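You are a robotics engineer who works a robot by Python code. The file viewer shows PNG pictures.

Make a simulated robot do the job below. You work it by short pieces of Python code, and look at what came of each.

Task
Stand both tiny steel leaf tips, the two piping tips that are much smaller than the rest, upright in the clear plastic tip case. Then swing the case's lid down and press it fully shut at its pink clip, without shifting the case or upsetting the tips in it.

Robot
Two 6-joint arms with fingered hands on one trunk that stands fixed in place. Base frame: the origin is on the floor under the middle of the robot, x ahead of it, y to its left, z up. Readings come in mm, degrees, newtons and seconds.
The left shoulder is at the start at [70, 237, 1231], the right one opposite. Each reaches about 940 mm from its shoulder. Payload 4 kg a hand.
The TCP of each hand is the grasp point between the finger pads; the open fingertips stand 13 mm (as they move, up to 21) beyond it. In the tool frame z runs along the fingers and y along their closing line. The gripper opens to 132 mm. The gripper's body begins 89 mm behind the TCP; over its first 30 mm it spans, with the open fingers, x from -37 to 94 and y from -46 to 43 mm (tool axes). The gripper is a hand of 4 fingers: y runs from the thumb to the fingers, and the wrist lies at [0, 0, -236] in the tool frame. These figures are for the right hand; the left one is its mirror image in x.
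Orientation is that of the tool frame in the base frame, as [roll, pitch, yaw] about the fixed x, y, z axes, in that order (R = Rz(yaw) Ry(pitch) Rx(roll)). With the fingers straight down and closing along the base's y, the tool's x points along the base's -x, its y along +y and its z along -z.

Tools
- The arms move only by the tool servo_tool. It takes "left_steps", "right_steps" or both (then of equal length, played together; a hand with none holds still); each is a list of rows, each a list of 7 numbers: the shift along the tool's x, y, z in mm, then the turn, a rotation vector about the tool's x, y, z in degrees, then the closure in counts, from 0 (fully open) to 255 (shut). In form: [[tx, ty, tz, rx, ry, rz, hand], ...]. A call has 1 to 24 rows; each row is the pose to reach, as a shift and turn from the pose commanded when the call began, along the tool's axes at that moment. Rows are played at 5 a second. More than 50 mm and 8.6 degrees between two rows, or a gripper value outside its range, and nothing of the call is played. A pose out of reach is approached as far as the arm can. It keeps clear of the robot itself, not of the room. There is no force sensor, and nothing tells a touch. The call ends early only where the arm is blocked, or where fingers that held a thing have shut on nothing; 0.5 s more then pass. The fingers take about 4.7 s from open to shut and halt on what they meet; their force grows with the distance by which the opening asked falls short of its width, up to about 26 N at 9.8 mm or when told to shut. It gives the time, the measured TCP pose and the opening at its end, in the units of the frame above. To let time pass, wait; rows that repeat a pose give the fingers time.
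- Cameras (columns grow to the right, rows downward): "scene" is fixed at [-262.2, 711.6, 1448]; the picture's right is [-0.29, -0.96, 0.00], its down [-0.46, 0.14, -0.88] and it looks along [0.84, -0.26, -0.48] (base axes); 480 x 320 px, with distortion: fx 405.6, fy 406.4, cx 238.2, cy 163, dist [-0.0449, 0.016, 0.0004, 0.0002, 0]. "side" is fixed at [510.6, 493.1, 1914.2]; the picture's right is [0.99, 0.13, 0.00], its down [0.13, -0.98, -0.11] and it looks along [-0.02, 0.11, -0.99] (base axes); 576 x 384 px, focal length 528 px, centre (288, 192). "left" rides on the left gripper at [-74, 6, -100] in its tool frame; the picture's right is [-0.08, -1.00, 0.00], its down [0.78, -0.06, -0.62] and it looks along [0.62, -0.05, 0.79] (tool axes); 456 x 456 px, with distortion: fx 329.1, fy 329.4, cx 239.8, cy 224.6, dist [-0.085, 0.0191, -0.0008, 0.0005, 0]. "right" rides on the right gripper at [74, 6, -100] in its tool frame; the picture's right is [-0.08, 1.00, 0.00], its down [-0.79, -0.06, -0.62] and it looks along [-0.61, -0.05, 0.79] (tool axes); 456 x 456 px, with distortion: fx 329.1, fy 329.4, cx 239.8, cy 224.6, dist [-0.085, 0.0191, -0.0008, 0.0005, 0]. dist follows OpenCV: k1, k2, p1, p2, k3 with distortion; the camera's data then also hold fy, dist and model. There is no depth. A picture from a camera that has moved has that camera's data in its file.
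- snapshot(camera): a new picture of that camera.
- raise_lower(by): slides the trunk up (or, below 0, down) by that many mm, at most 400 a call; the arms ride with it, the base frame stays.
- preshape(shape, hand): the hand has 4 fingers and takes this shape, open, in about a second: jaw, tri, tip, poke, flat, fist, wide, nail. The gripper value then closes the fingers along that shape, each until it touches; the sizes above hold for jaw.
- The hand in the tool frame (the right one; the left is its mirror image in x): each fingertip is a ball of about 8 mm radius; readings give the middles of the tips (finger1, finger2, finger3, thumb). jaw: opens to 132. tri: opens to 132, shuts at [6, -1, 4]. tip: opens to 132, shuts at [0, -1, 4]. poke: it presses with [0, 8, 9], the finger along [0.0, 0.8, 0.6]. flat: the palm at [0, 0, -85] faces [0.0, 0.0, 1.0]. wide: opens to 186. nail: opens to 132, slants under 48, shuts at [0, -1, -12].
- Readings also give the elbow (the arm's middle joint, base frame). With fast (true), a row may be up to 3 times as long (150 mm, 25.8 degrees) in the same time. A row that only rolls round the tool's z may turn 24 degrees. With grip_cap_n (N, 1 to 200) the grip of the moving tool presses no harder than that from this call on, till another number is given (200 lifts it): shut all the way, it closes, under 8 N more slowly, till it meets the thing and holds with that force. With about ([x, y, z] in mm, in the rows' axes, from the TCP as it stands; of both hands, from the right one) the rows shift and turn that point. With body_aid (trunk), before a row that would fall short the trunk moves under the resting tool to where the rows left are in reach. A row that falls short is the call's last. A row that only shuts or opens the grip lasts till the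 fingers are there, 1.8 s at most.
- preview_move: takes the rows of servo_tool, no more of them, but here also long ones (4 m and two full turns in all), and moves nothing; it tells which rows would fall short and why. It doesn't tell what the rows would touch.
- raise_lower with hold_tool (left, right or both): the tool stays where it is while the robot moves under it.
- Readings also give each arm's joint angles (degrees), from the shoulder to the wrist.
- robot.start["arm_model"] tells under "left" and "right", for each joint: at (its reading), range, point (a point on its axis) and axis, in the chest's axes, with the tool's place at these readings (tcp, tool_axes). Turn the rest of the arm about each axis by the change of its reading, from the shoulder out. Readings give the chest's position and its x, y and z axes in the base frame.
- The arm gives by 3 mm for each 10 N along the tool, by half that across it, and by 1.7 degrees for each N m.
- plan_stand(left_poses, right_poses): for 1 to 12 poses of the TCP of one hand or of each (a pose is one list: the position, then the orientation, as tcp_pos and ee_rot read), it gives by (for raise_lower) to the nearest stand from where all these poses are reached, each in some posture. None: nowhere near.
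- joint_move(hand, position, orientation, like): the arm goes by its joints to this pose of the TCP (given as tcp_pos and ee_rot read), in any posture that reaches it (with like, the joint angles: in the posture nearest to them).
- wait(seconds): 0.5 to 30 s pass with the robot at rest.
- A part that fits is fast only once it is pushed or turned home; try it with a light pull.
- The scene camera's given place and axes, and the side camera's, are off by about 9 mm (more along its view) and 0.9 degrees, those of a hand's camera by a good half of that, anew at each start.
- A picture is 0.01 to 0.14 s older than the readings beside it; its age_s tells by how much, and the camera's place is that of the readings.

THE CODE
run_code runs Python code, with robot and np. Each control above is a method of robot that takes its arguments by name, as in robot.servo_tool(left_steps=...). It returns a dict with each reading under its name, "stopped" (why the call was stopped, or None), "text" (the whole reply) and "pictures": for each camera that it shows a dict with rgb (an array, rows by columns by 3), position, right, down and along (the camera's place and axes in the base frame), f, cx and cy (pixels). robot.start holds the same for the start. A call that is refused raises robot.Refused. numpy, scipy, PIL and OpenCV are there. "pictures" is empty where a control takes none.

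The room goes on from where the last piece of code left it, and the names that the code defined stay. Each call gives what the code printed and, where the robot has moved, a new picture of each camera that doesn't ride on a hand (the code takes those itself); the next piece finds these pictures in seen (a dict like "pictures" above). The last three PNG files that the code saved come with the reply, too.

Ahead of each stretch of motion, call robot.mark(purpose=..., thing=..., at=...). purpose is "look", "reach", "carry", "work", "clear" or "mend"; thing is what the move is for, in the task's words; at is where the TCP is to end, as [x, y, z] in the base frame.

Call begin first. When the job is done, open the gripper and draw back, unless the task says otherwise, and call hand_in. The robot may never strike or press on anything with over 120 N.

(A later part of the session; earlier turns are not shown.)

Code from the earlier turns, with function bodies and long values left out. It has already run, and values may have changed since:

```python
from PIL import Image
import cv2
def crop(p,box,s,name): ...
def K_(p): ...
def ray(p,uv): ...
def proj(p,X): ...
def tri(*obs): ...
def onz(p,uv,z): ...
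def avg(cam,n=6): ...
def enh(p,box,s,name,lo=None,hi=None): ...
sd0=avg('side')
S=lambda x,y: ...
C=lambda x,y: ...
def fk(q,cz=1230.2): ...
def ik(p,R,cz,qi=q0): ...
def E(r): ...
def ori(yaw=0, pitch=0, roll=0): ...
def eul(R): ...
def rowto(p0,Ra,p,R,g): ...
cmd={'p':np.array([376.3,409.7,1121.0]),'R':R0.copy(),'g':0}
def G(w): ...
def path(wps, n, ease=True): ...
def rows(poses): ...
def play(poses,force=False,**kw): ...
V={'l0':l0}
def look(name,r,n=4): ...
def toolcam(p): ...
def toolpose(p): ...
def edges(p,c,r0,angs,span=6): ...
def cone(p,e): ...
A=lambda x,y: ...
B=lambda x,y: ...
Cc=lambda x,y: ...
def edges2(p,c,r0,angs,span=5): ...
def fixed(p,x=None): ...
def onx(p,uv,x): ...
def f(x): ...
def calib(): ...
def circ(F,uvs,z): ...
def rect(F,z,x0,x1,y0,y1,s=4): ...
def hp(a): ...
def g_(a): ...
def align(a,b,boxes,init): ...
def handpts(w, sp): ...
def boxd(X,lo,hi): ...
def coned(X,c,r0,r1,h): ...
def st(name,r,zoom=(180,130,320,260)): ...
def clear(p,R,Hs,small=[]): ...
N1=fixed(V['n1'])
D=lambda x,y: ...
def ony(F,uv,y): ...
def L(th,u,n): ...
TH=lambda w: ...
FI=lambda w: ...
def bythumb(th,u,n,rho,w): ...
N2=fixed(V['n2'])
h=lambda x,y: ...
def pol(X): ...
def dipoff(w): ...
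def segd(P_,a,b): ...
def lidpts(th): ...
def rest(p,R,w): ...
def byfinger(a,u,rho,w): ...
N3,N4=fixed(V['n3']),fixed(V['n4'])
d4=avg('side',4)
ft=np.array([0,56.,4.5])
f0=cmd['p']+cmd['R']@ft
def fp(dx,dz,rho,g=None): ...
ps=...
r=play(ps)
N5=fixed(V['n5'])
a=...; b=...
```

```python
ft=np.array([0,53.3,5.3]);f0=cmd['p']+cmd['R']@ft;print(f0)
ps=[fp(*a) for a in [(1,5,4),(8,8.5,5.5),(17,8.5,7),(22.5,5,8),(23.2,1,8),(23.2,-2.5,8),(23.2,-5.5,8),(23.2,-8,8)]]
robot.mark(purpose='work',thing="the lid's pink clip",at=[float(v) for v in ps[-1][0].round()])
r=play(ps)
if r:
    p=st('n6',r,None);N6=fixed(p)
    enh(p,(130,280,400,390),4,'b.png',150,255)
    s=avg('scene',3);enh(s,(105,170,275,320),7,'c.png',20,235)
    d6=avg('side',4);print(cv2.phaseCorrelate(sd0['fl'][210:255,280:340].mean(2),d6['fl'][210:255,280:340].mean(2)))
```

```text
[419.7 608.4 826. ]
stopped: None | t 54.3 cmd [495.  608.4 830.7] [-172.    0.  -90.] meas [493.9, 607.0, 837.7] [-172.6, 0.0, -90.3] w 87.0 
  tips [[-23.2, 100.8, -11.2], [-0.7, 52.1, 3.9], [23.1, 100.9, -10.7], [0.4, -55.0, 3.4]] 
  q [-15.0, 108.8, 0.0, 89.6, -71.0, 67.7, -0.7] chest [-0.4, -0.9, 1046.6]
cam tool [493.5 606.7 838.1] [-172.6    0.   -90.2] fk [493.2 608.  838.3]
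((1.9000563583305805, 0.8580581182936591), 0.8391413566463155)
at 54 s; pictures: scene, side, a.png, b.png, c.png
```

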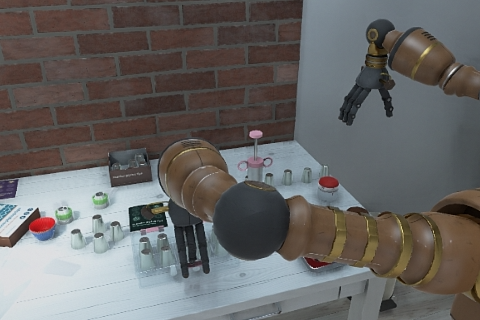

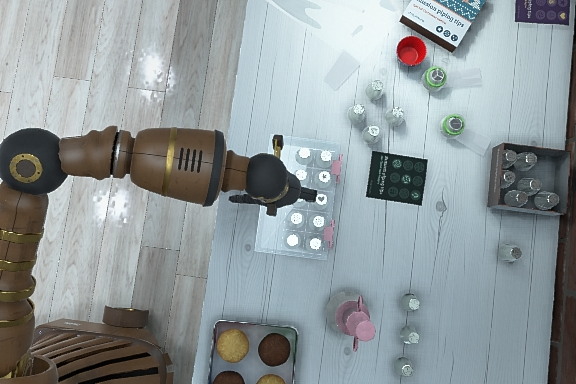

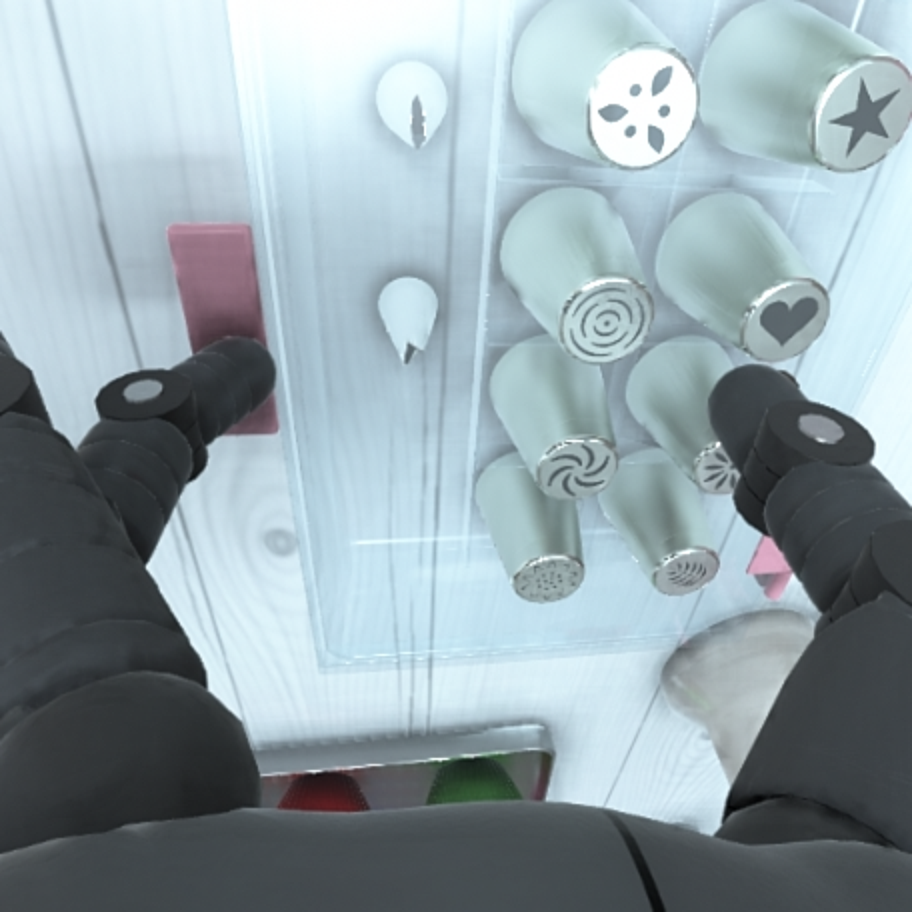

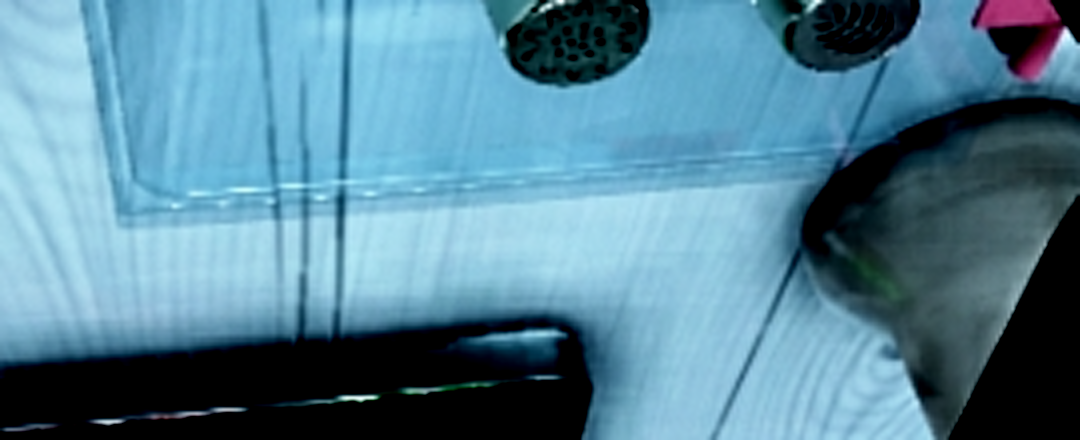

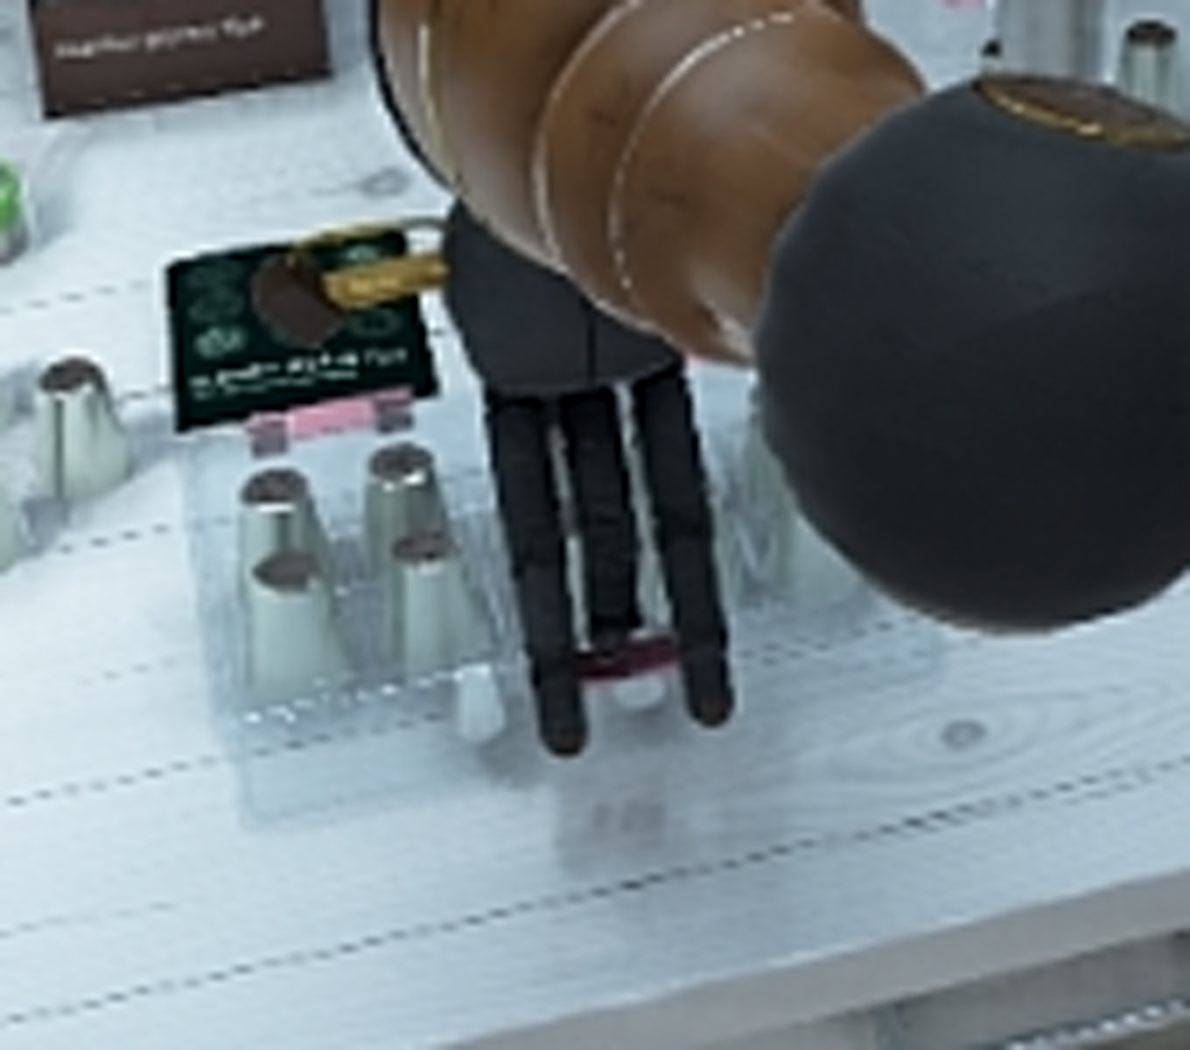

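```python
def recty(F,y,x0,x1,z0,z1,sx=6,sz=12):
    XX,ZZ=np.meshgrid(np.arange(x0,x1,1/sx),np.arange(z1,z0,-1/sz))
    uv=proj(F,np.c_[XX.ravel(),np.full(XX.size,y),ZZ.ravel()]).reshape(XX.shape+(2,)).astype(np.float32)
    return cv2.remap(F['fl'].astype(np.float32),uv[...,0],uv[...,1],cv2.INTER_CUBIC)
V['n6']=look('n6',r,10);N6=fixed(V['n6'])
ims=[recty(F,484,435,615,800,826) for F in (N4,N5,N6)]
Image.fromarray(np.clip((np.vstack(ims)-150)*255/90,0,255).astype(np.uint8)).save('a.png')
for im in ims[1:]:
    out=[]
    for x in (455,470,500,515,530,545,560):
        pr=cv2.GaussianBlur(im[:,int((x-441)*6):int((x-429)*6),0].mean(1)[:,None],(0,0),2)[:,0];g=np.gradient(pr);out.append((x,round(826-np.argmin(g[40:150])/12-40/12,2)))
    print(out)
for z in (813,815,817):
    a,b,d=[onz(N6,h(*uv),z) for uv in [(168,231),(251,230),(278,433)]];print(z,a,b,d)
print('spiral',onz(N6,h(607,323),808.7),'swirl',onz(N6,h(577,467),808.7))
enh(V['n6'],(70,90,170,230),7,'b.png',20,255)
```

```text
[(455, np.float64(818.0)), (470, np.float64(818.0)), (500, np.float64(817.83)), (515, np.float64(817.92)), (530, np.float64(817.58)), (545, np.float64(815.08)), (560, np.float64(817.5))]
[(455, np.float64(817.08)), (470, np.float64(817.0)), (500, np.float64(814.17)), (515, np.float64(817.0)), (530, np.float64(816.83)), (545, np.float64(816.67)), (560, np.float64(816.67))]
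813 [430.4 631.5 813. ] [446.5 631.8 813. ] [446.3 581.6 813. ]
815 [431.  632.2 815. ] [446.8 632.5 815. ] [446.7 583.1 815. ]
817 [431.7 633.  817. ] [447.2 633.2 817. ] [447.1 584.6 817. ]
spiral [525.2 609.3 808.7] swirl [525.2 564.6 808.7]
at 54 s; pictures: a.png, b.png
```

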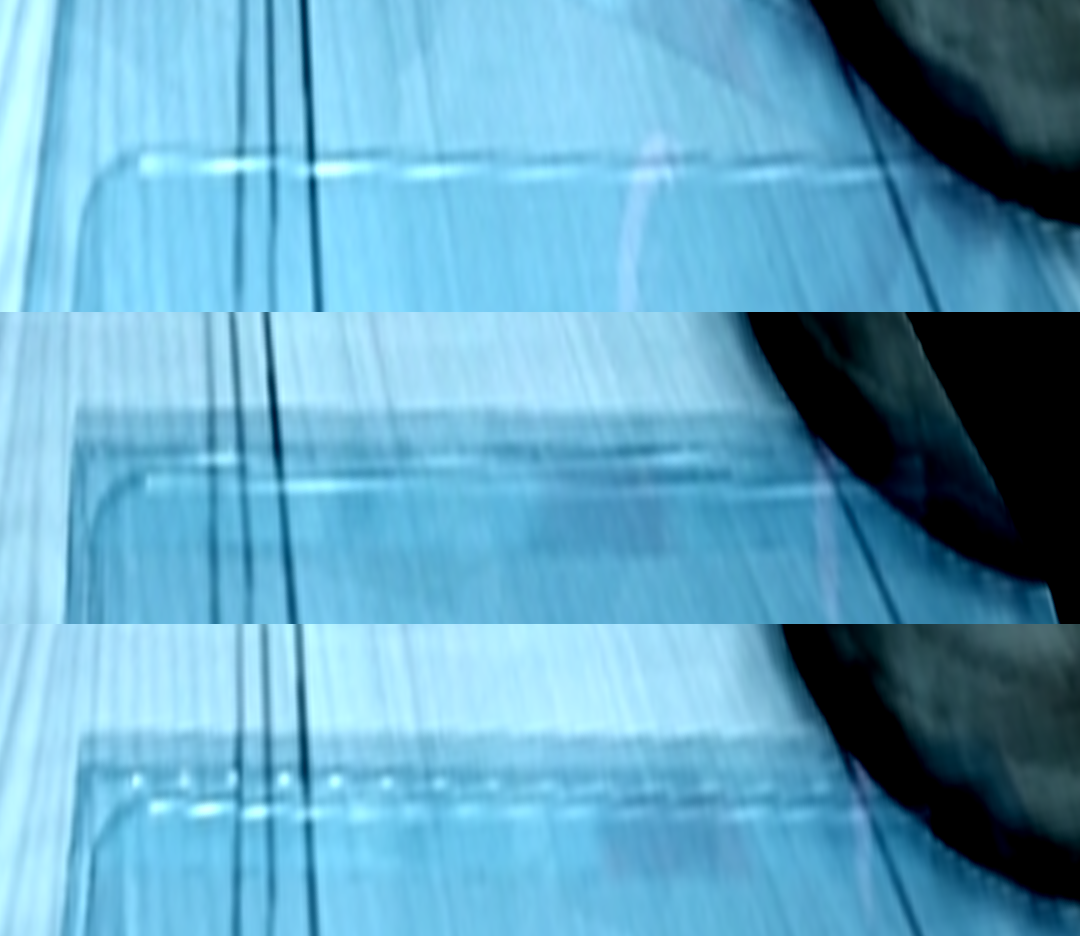

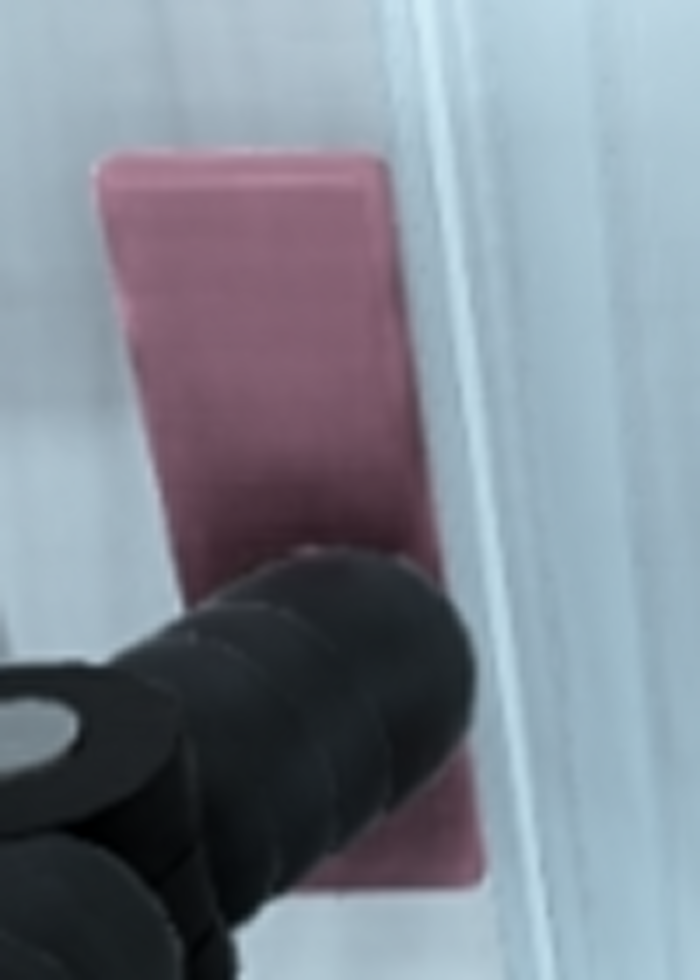

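```python
robot.mark(purpose='clear',thing="the case's lid",at=[455,480,990])
p0=cmd['p'].copy();Rp=cmd['R'];g0=cmd['g']
r=play(path([(p0+[0,0,30],Rp,g0),((488,580,925),ori(88,0,-5),40),((455,480,990),ori(80,0,0),0)],13))
if r:
    p=st('n7',r,None)
    s7=avg('scene',6);d7=avg('side',6);print(cv2.phaseCorrelate(sd0['fl'][210:255,280:340].mean(2),d7['fl'][210:255,280:340].mean(2)),cv2.phaseCorrelate(sd0['fl'][143:190,285:334].mean(2),d7['fl'][143:190,285:334].mean(2)))
    enh(s7,(105,170,275,320),7,'c.png',20,235)
    a=sd0['fl'][115:275,230:350];b=d7['fl'][115:275,230:350]
    Image.fromarray(cv2.resize(np.hstack([a,b]).astype(np.uint8),None,fx=5,fy=5,interpolation=cv2.INTER_CUBIC)).save('b.png')
```

```text
stopped: None | t 57.4 cmd [455. 480. 990.] [ 180.    0. -100.] meas [453.3, 479.4, 990.4] [-179.9, -0.2, -100.0] w 131.5 
  tips [[-23.2, 100.8, -11.2], [-0.3, 74.2, 4.8], [23.1, 100.9, -10.7], [0.1, -76.0, 2.6]] 
  q [-3.4, 130.0, 0.0, 102.1, -51.1, 78.8, -0.5] chest [-0.7, -0.8, 1046.6]
cam tool [454.3 477.5 991.7] [179.9  -0.1 -99.8] fk [453.5 479.7 992.3]
((1.8741441688709166, 0.741926230445884), 0.8344313196001268) ((1.4661102753150779, 0.13691528308134338), 0.9921439882932579)
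at 57 s; pictures: scene, side, a.png, c.png, b.png
```

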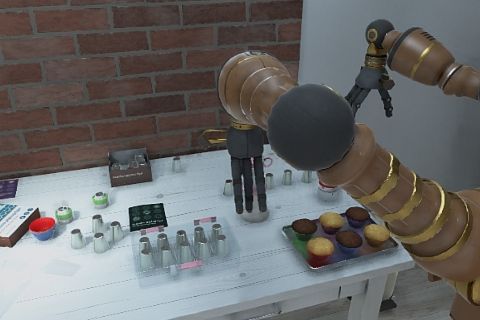

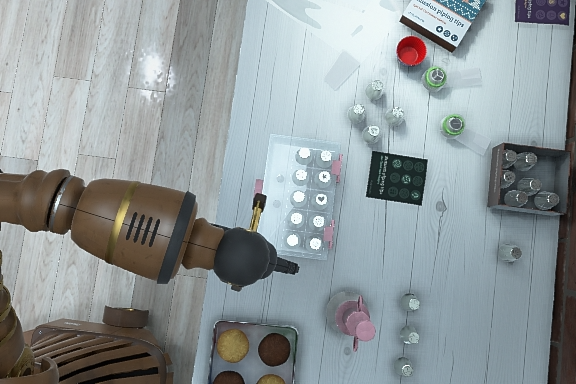

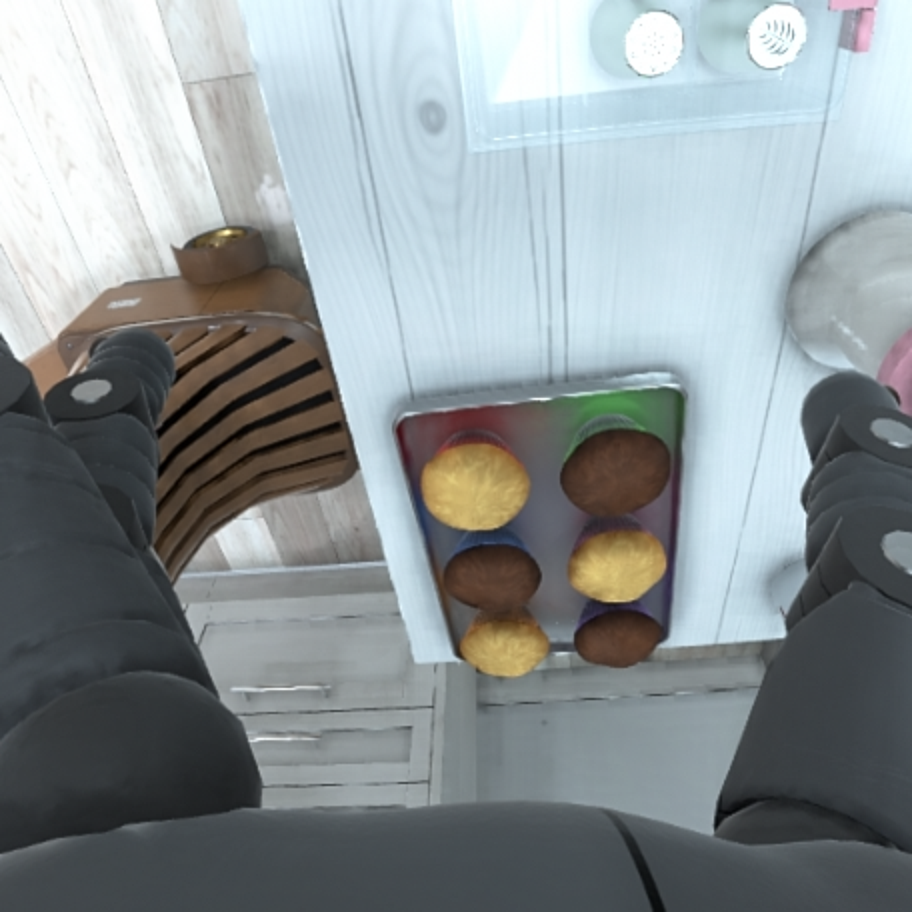

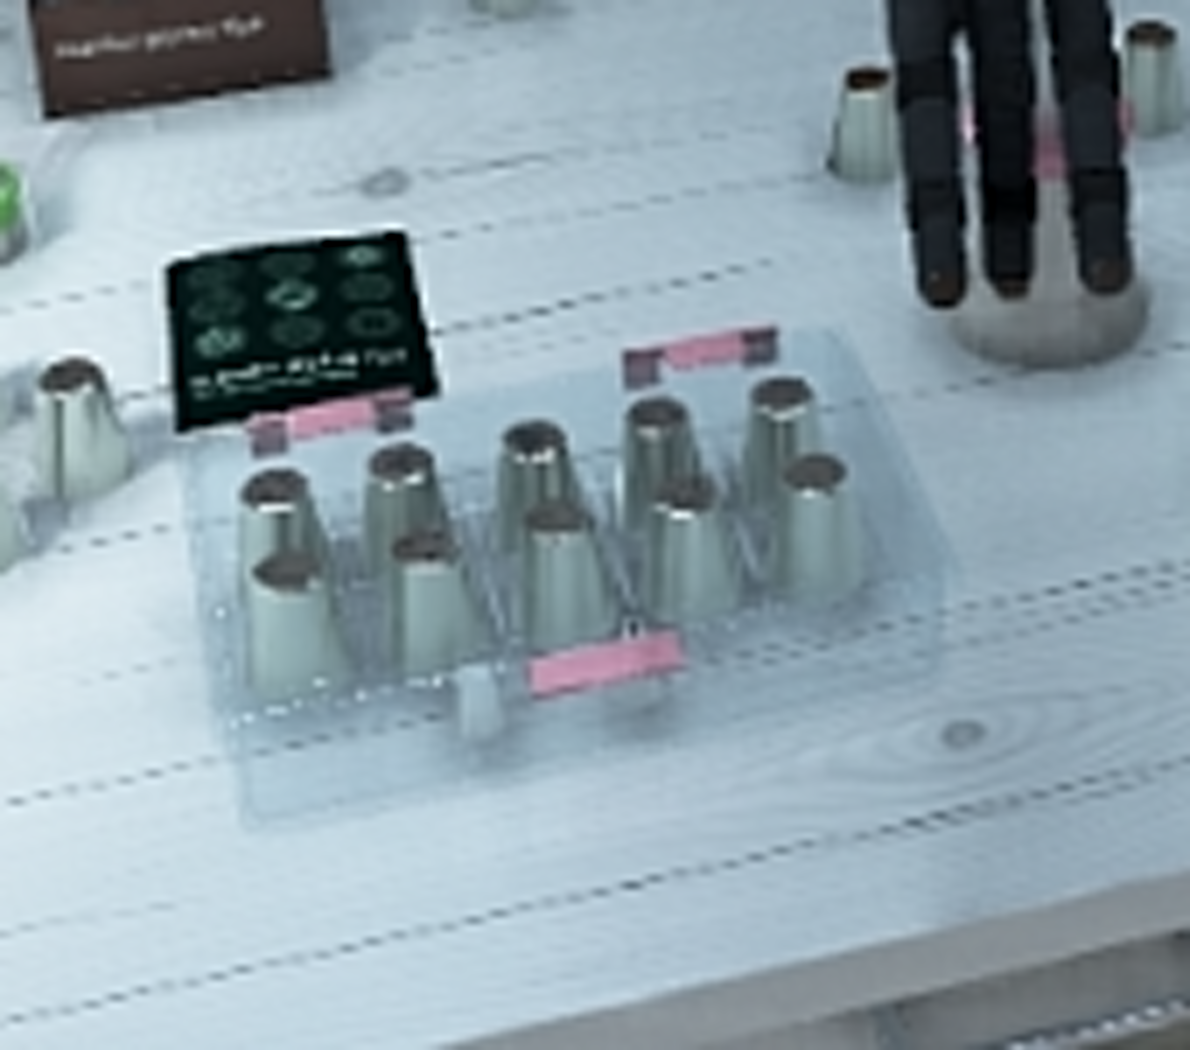

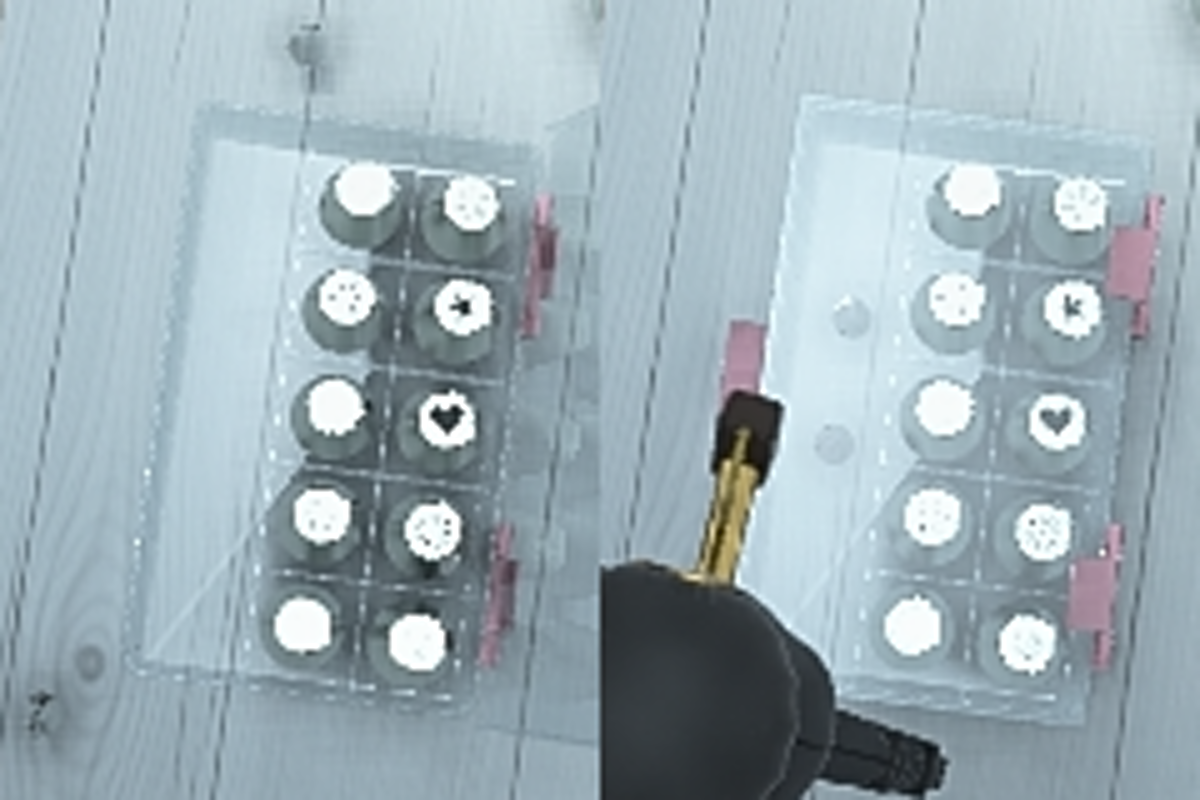

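Request:
hand_in()

```text
Handed in.
```

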